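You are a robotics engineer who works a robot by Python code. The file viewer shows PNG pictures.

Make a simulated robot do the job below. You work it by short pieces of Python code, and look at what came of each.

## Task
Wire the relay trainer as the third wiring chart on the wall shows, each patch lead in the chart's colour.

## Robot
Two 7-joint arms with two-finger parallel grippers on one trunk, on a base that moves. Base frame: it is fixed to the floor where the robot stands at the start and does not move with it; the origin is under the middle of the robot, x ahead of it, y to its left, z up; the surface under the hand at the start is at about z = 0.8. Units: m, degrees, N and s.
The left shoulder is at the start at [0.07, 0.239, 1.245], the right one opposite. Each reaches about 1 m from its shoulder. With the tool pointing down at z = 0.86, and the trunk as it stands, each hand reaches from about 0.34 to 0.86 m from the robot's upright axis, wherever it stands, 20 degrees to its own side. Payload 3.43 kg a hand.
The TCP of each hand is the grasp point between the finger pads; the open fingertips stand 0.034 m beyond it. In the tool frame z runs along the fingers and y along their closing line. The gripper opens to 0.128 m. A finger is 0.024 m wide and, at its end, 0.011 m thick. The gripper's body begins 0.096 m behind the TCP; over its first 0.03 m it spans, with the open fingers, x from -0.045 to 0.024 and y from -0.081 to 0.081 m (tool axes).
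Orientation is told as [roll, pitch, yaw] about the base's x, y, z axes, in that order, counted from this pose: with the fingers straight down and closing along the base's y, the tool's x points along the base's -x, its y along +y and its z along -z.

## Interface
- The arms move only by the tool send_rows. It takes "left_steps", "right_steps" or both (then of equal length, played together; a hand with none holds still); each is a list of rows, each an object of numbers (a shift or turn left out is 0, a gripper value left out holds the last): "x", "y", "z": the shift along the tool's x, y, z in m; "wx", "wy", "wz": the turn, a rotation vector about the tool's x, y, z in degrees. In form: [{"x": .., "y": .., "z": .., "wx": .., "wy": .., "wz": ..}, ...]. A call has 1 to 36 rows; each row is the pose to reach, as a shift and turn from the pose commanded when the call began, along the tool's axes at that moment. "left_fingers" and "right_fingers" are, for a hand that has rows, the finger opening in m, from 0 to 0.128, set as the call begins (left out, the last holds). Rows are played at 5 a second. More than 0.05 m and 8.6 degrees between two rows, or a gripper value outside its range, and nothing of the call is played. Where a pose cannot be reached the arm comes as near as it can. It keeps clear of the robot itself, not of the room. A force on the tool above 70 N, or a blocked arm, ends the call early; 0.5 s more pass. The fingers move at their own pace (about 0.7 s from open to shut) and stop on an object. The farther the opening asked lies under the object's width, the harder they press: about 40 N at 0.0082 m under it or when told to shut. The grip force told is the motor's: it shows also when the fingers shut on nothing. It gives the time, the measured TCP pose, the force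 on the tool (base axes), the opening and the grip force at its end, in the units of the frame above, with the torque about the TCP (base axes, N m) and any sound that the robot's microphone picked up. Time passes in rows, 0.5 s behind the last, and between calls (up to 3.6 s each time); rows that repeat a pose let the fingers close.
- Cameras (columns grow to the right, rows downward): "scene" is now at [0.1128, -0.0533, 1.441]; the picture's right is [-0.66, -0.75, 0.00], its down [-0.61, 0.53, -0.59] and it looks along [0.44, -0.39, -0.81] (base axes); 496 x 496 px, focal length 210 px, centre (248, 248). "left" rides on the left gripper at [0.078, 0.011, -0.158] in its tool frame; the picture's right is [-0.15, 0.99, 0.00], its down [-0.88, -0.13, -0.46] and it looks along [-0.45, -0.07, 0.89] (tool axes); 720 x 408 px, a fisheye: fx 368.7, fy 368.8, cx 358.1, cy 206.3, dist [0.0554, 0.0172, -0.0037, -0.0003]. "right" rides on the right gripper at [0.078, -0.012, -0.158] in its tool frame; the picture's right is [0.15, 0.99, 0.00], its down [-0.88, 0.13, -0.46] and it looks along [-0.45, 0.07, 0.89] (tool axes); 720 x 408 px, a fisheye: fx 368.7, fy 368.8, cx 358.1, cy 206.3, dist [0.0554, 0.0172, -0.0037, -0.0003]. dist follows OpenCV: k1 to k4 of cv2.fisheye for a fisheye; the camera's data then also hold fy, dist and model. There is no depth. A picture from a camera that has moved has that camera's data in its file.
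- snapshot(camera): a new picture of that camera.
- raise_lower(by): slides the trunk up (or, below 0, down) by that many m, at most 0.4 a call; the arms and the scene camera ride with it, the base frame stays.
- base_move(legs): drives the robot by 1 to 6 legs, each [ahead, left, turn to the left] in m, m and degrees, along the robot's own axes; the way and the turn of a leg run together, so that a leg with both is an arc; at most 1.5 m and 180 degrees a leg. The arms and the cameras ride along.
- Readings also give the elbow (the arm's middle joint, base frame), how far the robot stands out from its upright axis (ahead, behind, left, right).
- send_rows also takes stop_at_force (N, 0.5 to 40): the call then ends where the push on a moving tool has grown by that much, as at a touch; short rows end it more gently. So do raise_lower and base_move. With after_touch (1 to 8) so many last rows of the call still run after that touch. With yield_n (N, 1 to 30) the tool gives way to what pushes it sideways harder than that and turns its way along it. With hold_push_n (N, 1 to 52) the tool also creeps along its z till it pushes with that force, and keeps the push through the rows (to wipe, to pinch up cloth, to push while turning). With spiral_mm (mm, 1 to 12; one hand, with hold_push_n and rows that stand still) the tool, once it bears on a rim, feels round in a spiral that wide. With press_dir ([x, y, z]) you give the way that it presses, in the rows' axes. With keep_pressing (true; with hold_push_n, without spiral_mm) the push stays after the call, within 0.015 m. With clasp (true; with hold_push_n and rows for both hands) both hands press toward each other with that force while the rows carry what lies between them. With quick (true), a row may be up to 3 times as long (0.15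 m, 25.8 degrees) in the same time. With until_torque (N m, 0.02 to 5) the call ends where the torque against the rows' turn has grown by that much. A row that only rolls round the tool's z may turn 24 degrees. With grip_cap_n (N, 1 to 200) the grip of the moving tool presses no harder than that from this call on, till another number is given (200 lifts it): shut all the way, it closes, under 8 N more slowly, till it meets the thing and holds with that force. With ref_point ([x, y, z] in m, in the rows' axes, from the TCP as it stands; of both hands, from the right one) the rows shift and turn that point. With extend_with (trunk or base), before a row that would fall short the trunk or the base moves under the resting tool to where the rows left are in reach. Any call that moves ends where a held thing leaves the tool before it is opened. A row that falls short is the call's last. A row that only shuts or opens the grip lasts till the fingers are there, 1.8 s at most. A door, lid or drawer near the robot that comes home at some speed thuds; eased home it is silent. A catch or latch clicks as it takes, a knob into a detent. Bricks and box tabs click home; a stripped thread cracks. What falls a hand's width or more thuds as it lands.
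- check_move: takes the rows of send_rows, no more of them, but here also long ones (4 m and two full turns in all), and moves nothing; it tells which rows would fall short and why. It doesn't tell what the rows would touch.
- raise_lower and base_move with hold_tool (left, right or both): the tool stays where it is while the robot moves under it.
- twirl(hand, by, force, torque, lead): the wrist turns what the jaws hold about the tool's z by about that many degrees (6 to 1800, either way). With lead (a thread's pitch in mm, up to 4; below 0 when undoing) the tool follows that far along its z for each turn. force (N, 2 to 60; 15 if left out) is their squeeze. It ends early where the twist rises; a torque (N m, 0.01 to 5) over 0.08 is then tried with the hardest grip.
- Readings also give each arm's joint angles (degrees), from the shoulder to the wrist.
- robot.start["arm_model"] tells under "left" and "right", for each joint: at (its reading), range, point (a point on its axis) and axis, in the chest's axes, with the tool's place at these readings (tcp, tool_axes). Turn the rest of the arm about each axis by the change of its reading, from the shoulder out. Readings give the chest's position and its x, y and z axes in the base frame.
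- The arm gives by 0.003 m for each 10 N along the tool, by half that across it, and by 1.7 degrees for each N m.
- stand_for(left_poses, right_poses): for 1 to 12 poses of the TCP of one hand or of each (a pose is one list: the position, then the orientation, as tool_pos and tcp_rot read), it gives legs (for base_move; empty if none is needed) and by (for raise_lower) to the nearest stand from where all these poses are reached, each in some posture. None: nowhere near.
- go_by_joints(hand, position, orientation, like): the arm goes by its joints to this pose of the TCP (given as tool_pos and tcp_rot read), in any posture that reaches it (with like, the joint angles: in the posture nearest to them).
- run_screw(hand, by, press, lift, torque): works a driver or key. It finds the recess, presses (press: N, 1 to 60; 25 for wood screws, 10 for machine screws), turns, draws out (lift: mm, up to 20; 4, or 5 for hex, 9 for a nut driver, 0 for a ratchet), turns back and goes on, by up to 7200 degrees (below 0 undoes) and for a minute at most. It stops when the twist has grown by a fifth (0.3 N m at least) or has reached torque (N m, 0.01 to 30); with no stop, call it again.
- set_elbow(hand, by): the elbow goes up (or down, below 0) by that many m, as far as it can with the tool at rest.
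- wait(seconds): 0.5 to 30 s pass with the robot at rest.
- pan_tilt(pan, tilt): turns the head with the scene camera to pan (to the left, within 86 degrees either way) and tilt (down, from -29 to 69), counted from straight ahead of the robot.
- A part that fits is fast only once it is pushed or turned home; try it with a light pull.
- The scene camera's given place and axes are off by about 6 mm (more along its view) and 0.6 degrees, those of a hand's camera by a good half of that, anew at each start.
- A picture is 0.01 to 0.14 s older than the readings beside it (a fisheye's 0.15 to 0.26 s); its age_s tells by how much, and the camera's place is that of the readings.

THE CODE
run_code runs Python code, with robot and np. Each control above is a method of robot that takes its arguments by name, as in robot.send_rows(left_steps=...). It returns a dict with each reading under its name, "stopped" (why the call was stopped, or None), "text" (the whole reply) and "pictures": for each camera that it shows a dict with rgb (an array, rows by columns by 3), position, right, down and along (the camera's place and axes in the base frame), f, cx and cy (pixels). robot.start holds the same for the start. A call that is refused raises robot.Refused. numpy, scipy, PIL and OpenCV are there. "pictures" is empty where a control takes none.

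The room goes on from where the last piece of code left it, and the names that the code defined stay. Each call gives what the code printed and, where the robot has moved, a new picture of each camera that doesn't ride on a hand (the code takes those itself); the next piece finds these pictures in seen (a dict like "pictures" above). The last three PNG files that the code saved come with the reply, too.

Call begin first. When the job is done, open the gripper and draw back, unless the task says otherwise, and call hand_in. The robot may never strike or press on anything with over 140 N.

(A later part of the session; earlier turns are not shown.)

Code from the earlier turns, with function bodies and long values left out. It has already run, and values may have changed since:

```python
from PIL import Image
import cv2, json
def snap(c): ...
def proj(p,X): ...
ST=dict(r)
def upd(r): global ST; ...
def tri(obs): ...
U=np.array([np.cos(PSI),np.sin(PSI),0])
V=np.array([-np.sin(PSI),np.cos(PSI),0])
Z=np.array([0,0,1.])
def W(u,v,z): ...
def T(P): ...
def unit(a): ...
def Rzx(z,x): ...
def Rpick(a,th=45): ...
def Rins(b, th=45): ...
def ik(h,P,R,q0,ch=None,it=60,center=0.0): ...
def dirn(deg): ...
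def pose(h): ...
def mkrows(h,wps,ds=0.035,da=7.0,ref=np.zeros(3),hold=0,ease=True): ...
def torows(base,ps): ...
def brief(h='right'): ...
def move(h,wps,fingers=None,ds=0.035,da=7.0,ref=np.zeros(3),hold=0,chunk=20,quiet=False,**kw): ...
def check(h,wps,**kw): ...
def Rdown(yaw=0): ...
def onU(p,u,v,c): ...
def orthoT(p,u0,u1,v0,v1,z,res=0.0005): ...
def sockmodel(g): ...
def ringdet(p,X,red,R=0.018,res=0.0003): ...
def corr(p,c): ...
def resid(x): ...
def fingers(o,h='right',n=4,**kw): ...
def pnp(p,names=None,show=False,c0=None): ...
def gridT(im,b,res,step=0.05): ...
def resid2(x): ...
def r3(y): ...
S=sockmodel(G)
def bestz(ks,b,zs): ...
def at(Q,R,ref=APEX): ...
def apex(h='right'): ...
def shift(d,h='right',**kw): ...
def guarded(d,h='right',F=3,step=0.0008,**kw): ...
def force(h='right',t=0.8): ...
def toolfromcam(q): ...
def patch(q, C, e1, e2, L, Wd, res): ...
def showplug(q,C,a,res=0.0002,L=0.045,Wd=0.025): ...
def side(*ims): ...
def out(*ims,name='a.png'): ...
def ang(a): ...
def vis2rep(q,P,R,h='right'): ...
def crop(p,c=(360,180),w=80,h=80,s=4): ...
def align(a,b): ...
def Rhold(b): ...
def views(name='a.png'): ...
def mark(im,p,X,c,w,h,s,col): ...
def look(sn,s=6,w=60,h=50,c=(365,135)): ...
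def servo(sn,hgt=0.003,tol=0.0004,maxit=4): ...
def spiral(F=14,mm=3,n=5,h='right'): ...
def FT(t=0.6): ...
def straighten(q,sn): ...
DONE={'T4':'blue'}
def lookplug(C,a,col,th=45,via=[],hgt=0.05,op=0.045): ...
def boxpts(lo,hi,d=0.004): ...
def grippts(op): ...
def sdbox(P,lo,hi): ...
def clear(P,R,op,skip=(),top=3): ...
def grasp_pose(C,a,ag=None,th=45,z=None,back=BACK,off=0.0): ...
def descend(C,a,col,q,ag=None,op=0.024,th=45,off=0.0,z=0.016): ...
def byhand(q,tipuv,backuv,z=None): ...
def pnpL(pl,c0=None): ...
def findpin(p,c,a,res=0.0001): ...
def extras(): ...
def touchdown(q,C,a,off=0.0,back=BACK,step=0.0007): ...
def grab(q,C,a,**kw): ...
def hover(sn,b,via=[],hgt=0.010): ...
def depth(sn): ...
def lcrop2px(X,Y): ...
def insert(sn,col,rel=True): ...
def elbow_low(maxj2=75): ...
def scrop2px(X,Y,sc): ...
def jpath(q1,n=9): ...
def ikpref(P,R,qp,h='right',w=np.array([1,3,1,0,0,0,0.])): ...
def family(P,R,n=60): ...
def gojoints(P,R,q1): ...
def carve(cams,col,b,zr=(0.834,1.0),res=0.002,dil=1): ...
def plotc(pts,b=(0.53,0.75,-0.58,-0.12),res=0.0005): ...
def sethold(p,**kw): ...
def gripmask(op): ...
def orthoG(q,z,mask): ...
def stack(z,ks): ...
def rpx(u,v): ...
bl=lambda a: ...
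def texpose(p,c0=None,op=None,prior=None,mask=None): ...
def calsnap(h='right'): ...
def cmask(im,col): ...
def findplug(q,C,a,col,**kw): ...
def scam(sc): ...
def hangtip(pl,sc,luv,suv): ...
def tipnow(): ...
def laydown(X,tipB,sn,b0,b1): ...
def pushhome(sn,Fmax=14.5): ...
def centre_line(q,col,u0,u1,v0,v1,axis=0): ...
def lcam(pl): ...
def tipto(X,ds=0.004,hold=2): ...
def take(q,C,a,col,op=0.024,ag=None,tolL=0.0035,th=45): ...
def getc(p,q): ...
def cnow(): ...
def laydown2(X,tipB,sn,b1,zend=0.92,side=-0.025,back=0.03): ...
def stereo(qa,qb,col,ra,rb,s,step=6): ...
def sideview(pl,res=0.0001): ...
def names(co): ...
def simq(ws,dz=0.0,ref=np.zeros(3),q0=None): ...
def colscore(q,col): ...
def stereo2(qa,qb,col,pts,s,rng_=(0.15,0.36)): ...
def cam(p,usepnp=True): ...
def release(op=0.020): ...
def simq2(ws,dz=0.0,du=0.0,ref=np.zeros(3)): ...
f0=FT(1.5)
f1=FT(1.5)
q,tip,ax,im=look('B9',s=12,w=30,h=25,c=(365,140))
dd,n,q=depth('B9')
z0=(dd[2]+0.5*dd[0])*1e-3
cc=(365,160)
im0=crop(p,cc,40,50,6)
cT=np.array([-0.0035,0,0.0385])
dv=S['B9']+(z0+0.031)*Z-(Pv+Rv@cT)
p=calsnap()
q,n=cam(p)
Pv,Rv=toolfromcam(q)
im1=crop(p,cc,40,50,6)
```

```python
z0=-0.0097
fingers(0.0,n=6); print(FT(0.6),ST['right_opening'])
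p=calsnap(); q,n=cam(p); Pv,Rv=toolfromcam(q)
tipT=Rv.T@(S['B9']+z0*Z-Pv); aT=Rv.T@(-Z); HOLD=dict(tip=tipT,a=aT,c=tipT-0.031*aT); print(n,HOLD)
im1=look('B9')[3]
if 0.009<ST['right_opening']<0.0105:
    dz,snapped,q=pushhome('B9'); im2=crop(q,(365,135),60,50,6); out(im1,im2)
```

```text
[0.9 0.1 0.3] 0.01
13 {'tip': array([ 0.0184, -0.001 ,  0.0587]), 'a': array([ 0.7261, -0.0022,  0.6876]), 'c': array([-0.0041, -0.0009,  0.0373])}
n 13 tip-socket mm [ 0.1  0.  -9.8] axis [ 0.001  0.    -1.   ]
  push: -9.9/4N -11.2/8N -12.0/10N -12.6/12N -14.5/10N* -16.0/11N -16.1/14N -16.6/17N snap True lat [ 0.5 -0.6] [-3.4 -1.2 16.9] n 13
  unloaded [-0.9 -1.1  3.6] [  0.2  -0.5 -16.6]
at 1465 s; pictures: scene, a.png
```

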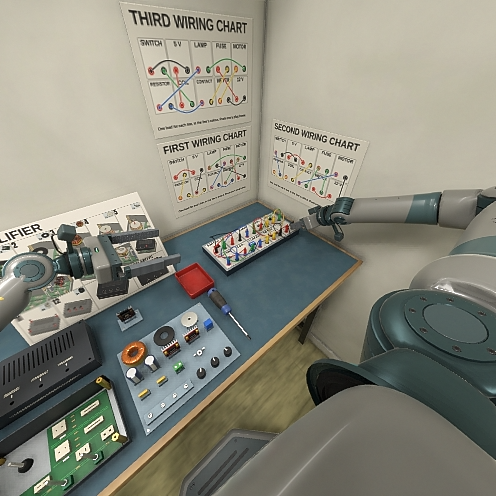

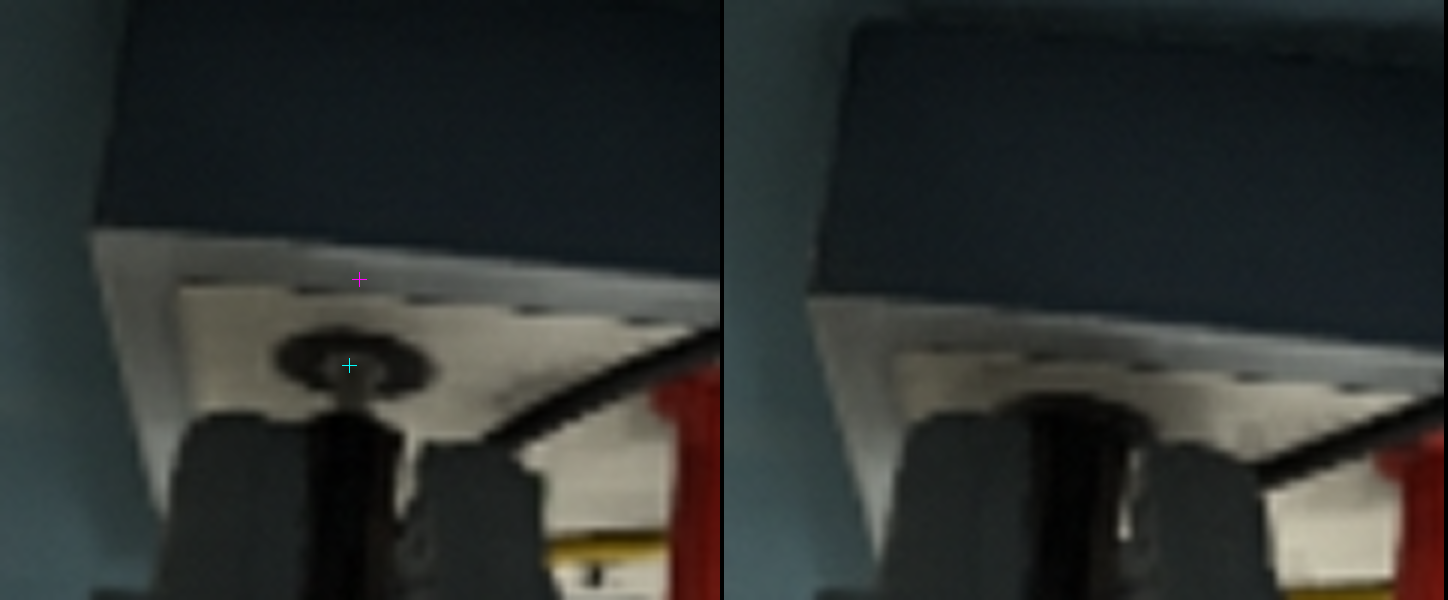

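```python
DONE['B9']='black'; release(0.018)
VV=[]
for t in [(W(0.56,-0.44,0.975),Rins(dirn(0),42)),(W(0.56,-0.34,0.975),Rins(dirn(0),42)),(W(0.56,-0.235,0.975),Rins(dirn(5),42))]:
    c=check('right',t)
    if c!='every row is in reach': print(c); continue
    move('right',t,ds=0.02,hold=3,fingers=0.12); p=calsnap(); q,n=cam(p); print(n); VV.append(q)
Image.fromarray(np.vstack([cv2.resize(q['rgb'][20:250,120:620],None,fx=2.6,fy=2.6,interpolation=cv2.INTER_CUBIC)[::-1,::-1] for q in VV])).save('a.png')
```

```text
right tcp [ 0.5601 -0.4407  0.976 ] z [ 0.74 -0.   -0.67] x [-0.67  0.   -0.74] F [-0.9, 0.2, 0.0] op 0.1199 0.1 q [ 79  99 -88 112  70 -35  24] elb [ 0.05 -0.48  1.19] stop None
30
right tcp [ 0.5602 -0.3411  0.975 ] z [ 0.74 -0.   -0.67] x [-0.67  0.   -0.74] F [0.5, 0.6, 0.4] op 0.1199 0.0 q [ 78  95 -88 126  51 -44  49] elb [ 0.08 -0.48  1.19] stop None
25
right tcp [ 0.5587 -0.2345  0.9751] z [ 0.74  0.07 -0.67] x [-0.67 -0.06 -0.74] F [0.2, 0.4, 0.9] op 0.1199 0.0 q [ 76  87 -86 136  42 -53  60] elb [ 0.14 -0.48  1.18] stop None
25
at 1474 s; pictures: scene, a.png
```

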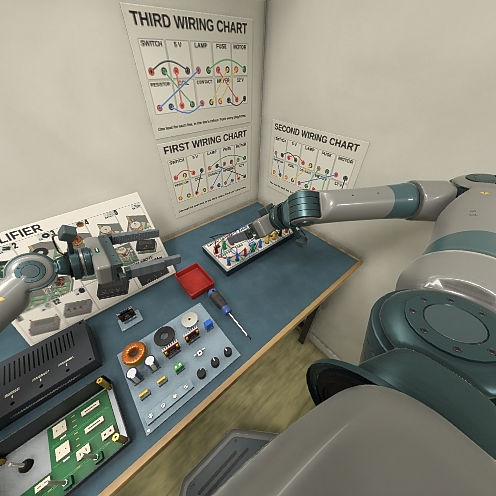

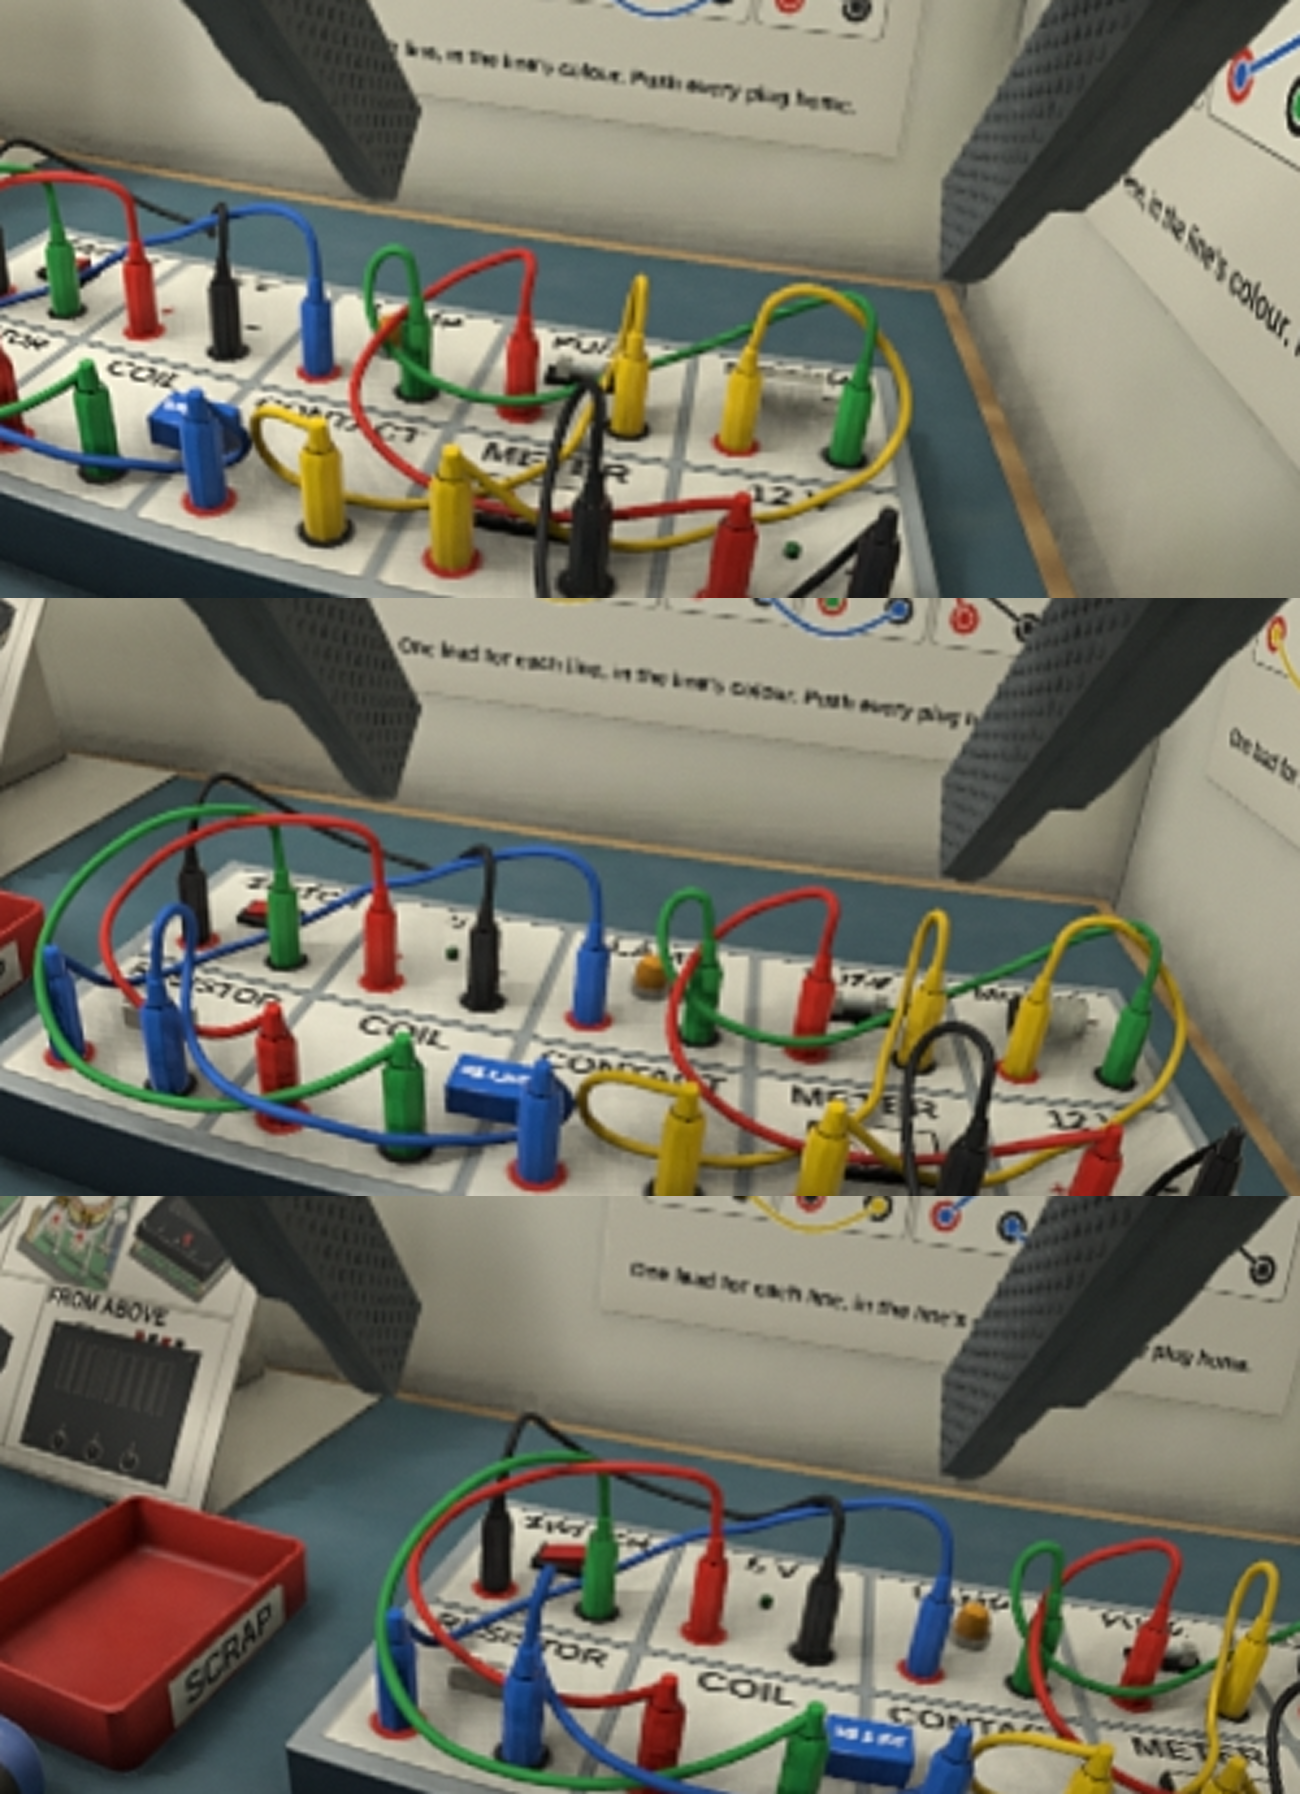

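```python
for t in [(W(0.50,-0.26,0.955),Rins(dirn(8),45)),(W(0.50,-0.44,0.955),Rins(dirn(0),45))]:
    c=check('right',t)
    if c!='every row is in reach': print(c); continue
    move('right',t,ds=0.02,hold=3,fingers=0.12); p=calsnap(); q,n=cam(p); print(n); VV.append(q)
rows=[]
for row in 'TB':
    ims=[]
    for i in range(10):
        sn=row+str(i); s=S[sn]; cand=VV[:3] if row=='T' else VV[3:] or VV
        q=min(cand,key=lambda q:abs(T(q['position'])[1]-T(s)[1]))
        dv=q['position']-s; lat=unit(np.cross(Z,dv)); res=0.0002
        zs=np.arange(0.048,-0.012,-res); ls=np.arange(-0.014,0.014,res); LL,ZZ=np.meshgrid(ls,zs)
        Xw=s+LL[...,None]*lat+ZZ[...,None]*Z; uv=proj(q,Xw.reshape(-1,3)).reshape(LL.shape+(2,)).astype(np.float32)
        im=cv2.remap(q['rgb'],uv[...,0],uv[...,1],cv2.INTER_CUBIC); im=np.clip(im*1.25,0,255).astype(np.uint8)
        for h_ in (0,0.030):
            y=int((0.048-h_)/res); cv2.line(im,(0,y),(25,y),(255,0,255),1); cv2.line(im,(115,y),(139,y),(255,0,255),1)
        cv2.putText(im,sn+' '+DONE[sn],(3,14),0,0.5,(255,255,255),1); ims.append(im)
    rows.append(np.hstack(ims))
Image.fromarray(np.vstack(rows)).save('a.png')
t=(W(0.62,-0.36,1.27),Rins(dirn(0),8)); c=check('right',[(W(0.56,-0.40,1.10),Rins(dirn(0),35)),t]); print(c)
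```

```text
right tcp [ 0.5006 -0.2579  0.9541] z [ 0.7   0.09 -0.71] x [-0.7  -0.1  -0.71] F [0.2, 0.2, 0.5] op 0.1199 0.0 q [ 73  97 -87 139  46 -46  53] elb [ 0.07 -0.49  1.19] stop None
27
right tcp [ 0.5001 -0.4425  0.9539] z [ 0.71  0.01 -0.7 ] x [-0.7  -0.   -0.71] F [0.2, 0.2, -0.4] op 0.1199 0.0 q [ 74 106 -88 117  72 -32  21] elb [ 0.   -0.48  1.21] stop None
26
every row is in reach
at 1478 s; pictures: scene, a.png
```

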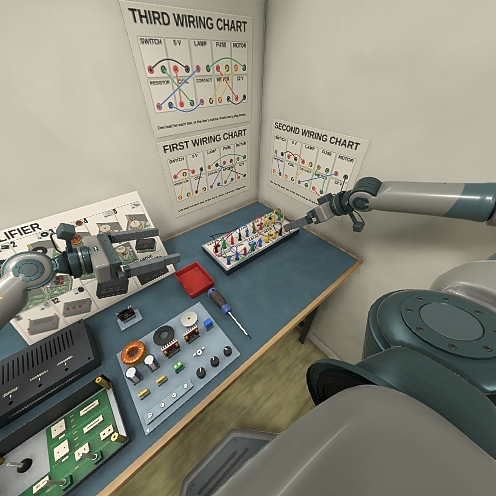

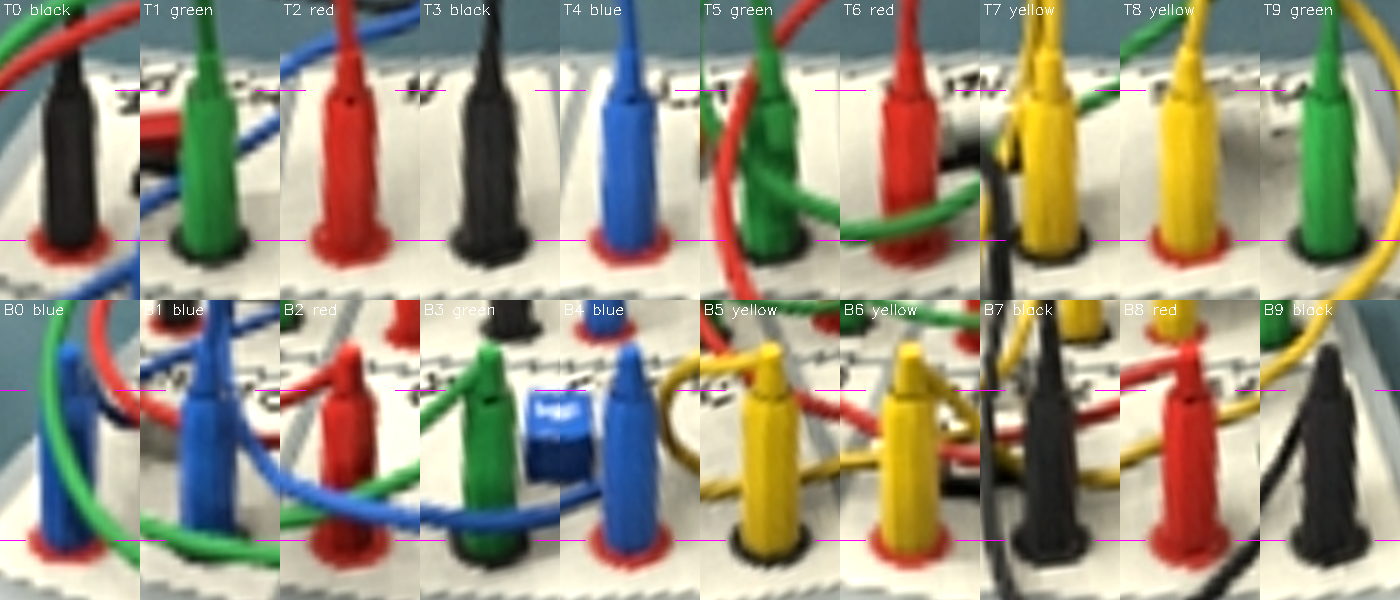

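```python
ws=[(W(0.56,-0.40,1.10),Rins(dirn(0),35)),(W(0.64,-0.37,1.30),Rins(dirn(0),22))]
c=check('right',ws); print(c); simq(ws)
if c=='every row is in reach': move('right',ws,ds=0.025,hold=3,fingers=0.128)
p=calsnap(); sc=snap('scene')
res=0.0005; vs=np.arange(-0.10,-0.60,-res); zs=np.arange(1.56,1.16,-res); VVv,ZZ=np.meshgrid(vs,zs)
Xw=W(0.922,0,0)+VVv[...,None]*V+ZZ[...,None]*Z
uv=proj(p,Xw.reshape(-1,3)).reshape(ZZ.shape+(2,)).astype(np.float32); im=cv2.remap(p['rgb'],uv[...,0],uv[...,1],cv2.INTER_CUBIC)
out(im,p['rgb'][::-1,::-1])
```

```text
every row is in reach
dz 0.0 end [ 94.  84. -59. 108.  72. -61.  27.] min|j6| 33.0 e 0.0 elb [ 0.16 -0.48  1.2 ]
right tcp [ 0.6406 -0.3695  1.2989] z [ 0.93  0.   -0.38] x [-0.38  0.   -0.93] F [-0.1, 0.7, -0.7] op 0.1277 0.2 q [ 88  84 -54 110  71 -61  28] elb [ 0.16 -0.48  1.2 ] stop None
at 1482 s; pictures: scene, a.png
```

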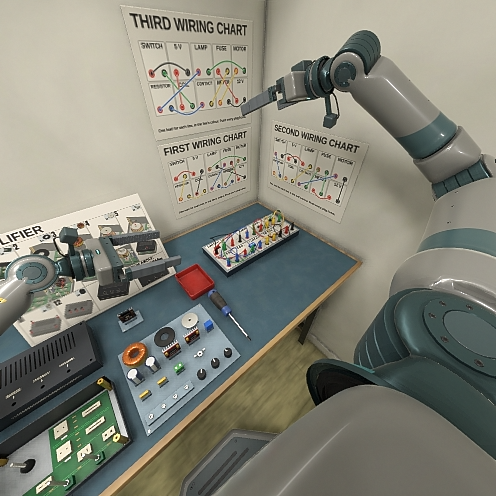

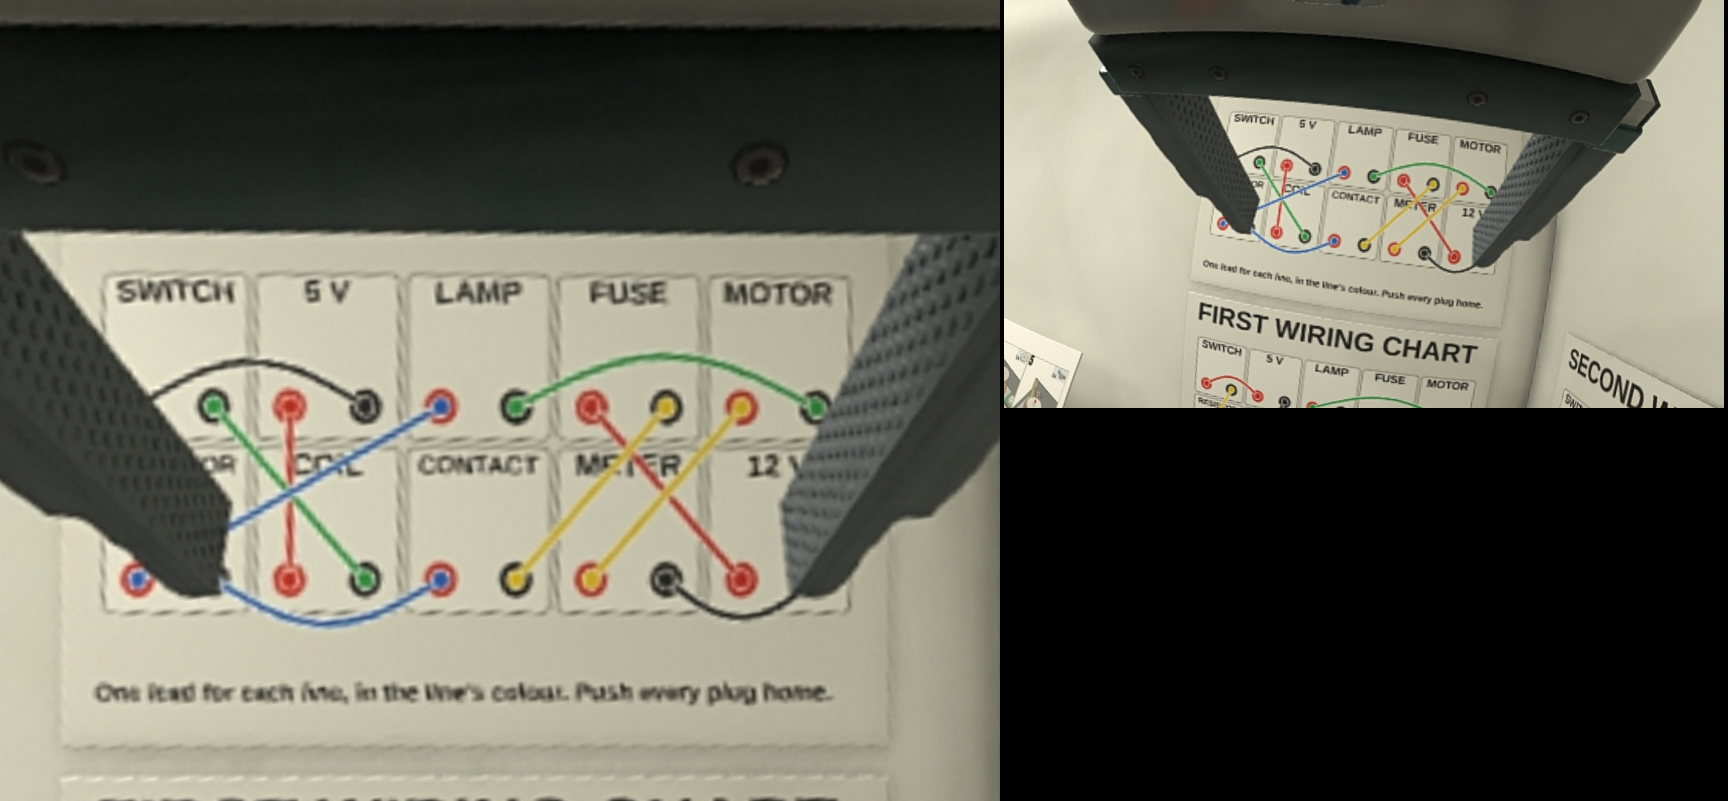

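```python
t=(W(0.45,-0.38,1.15),Rins(dirn(0),60)); c=check('right',t); print(c)
if c=='every row is in reach': move('right',t,ds=0.025,hold=2)
r=upd(robot.raise_lower(by=0.12)); print(extras(),ST['chest position'])
P,R=pose('left'); t=(P+0.04*Z+0.10*V-0.10*U,R); c=check('left',t); print(c)
if c=='every row is in reach': move('left',t,ds=0.025,hold=2)
force(t=3); print(extras()); brief(); brief('left')
sc=snap('scene'); p=calsnap()
uv=proj(sc,W(0.60,-0.28,0.83)).astype(int); out(crop(sc,tuple(uv),90,70,5),p['rgb'][::-1,::-1])
```

```text
every row is in reach
right tcp [ 0.4514 -0.3793  1.1507] z [ 0.5  -0.   -0.87] x [-0.87  0.   -0.5 ] F [-0.1, 0.3, -0.6] op 0.1277 0.1 q [ 85 100 -56 122  94 -86  24] elb [ 0.04 -0.48  1.21] stop None
[] [0.0427, 0.1781, 1.309]
every row is in reach
left tcp [0.521  0.1413 1.1704] z [ 0.01 -0.96 -0.27] x [ 0.   -0.27  0.96] F [-0.3, -0.6, 0.6] op 0.1279 0.0 q [ 61  40 -65 121 -80  35 -26] elb [0.4  0.68 1.16] stop None
[]
right tcp [ 0.4502 -0.379   1.2708] z [ 0.5  -0.   -0.87] x [-0.87  0.   -0.5 ] F [0.2, 0.3, -1.2] op 0.1277 0.1 q [ 85 100 -56 122  94 -86  24] elb [ 0.04 -0.48  1.33] stop None
left tcp [0.5207 0.1416 1.1704] z [ 0.   -0.96 -0.28] x [ 0.   -0.28  0.96] F [-0.1, -0.7, -0.9] op 0.1279 0.0 q [ 61  40 -65 121 -80  35 -26] elb [0.4  0.68 1.16] stop None
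at 1492 s; pictures: scene, a.png
```

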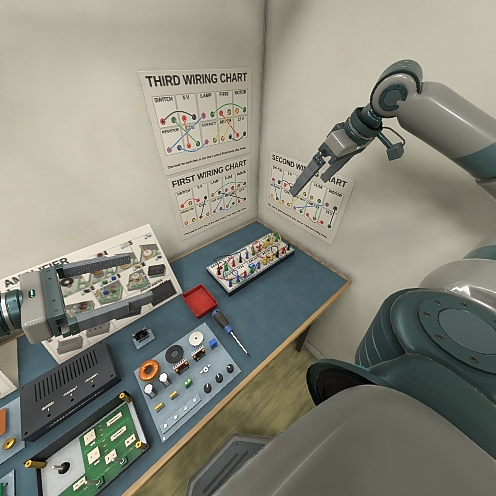

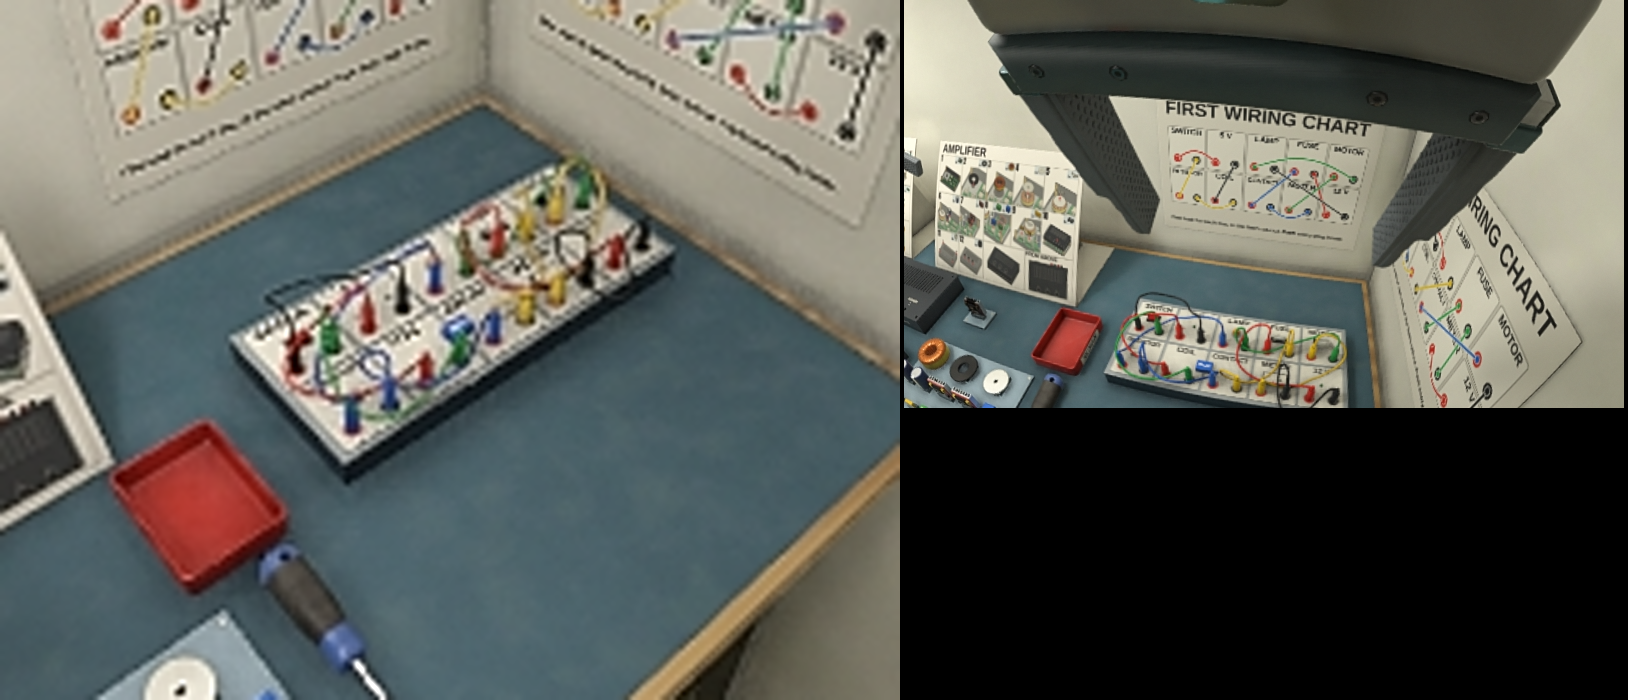

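Request:
hand_in()

```text
Handed in.
```

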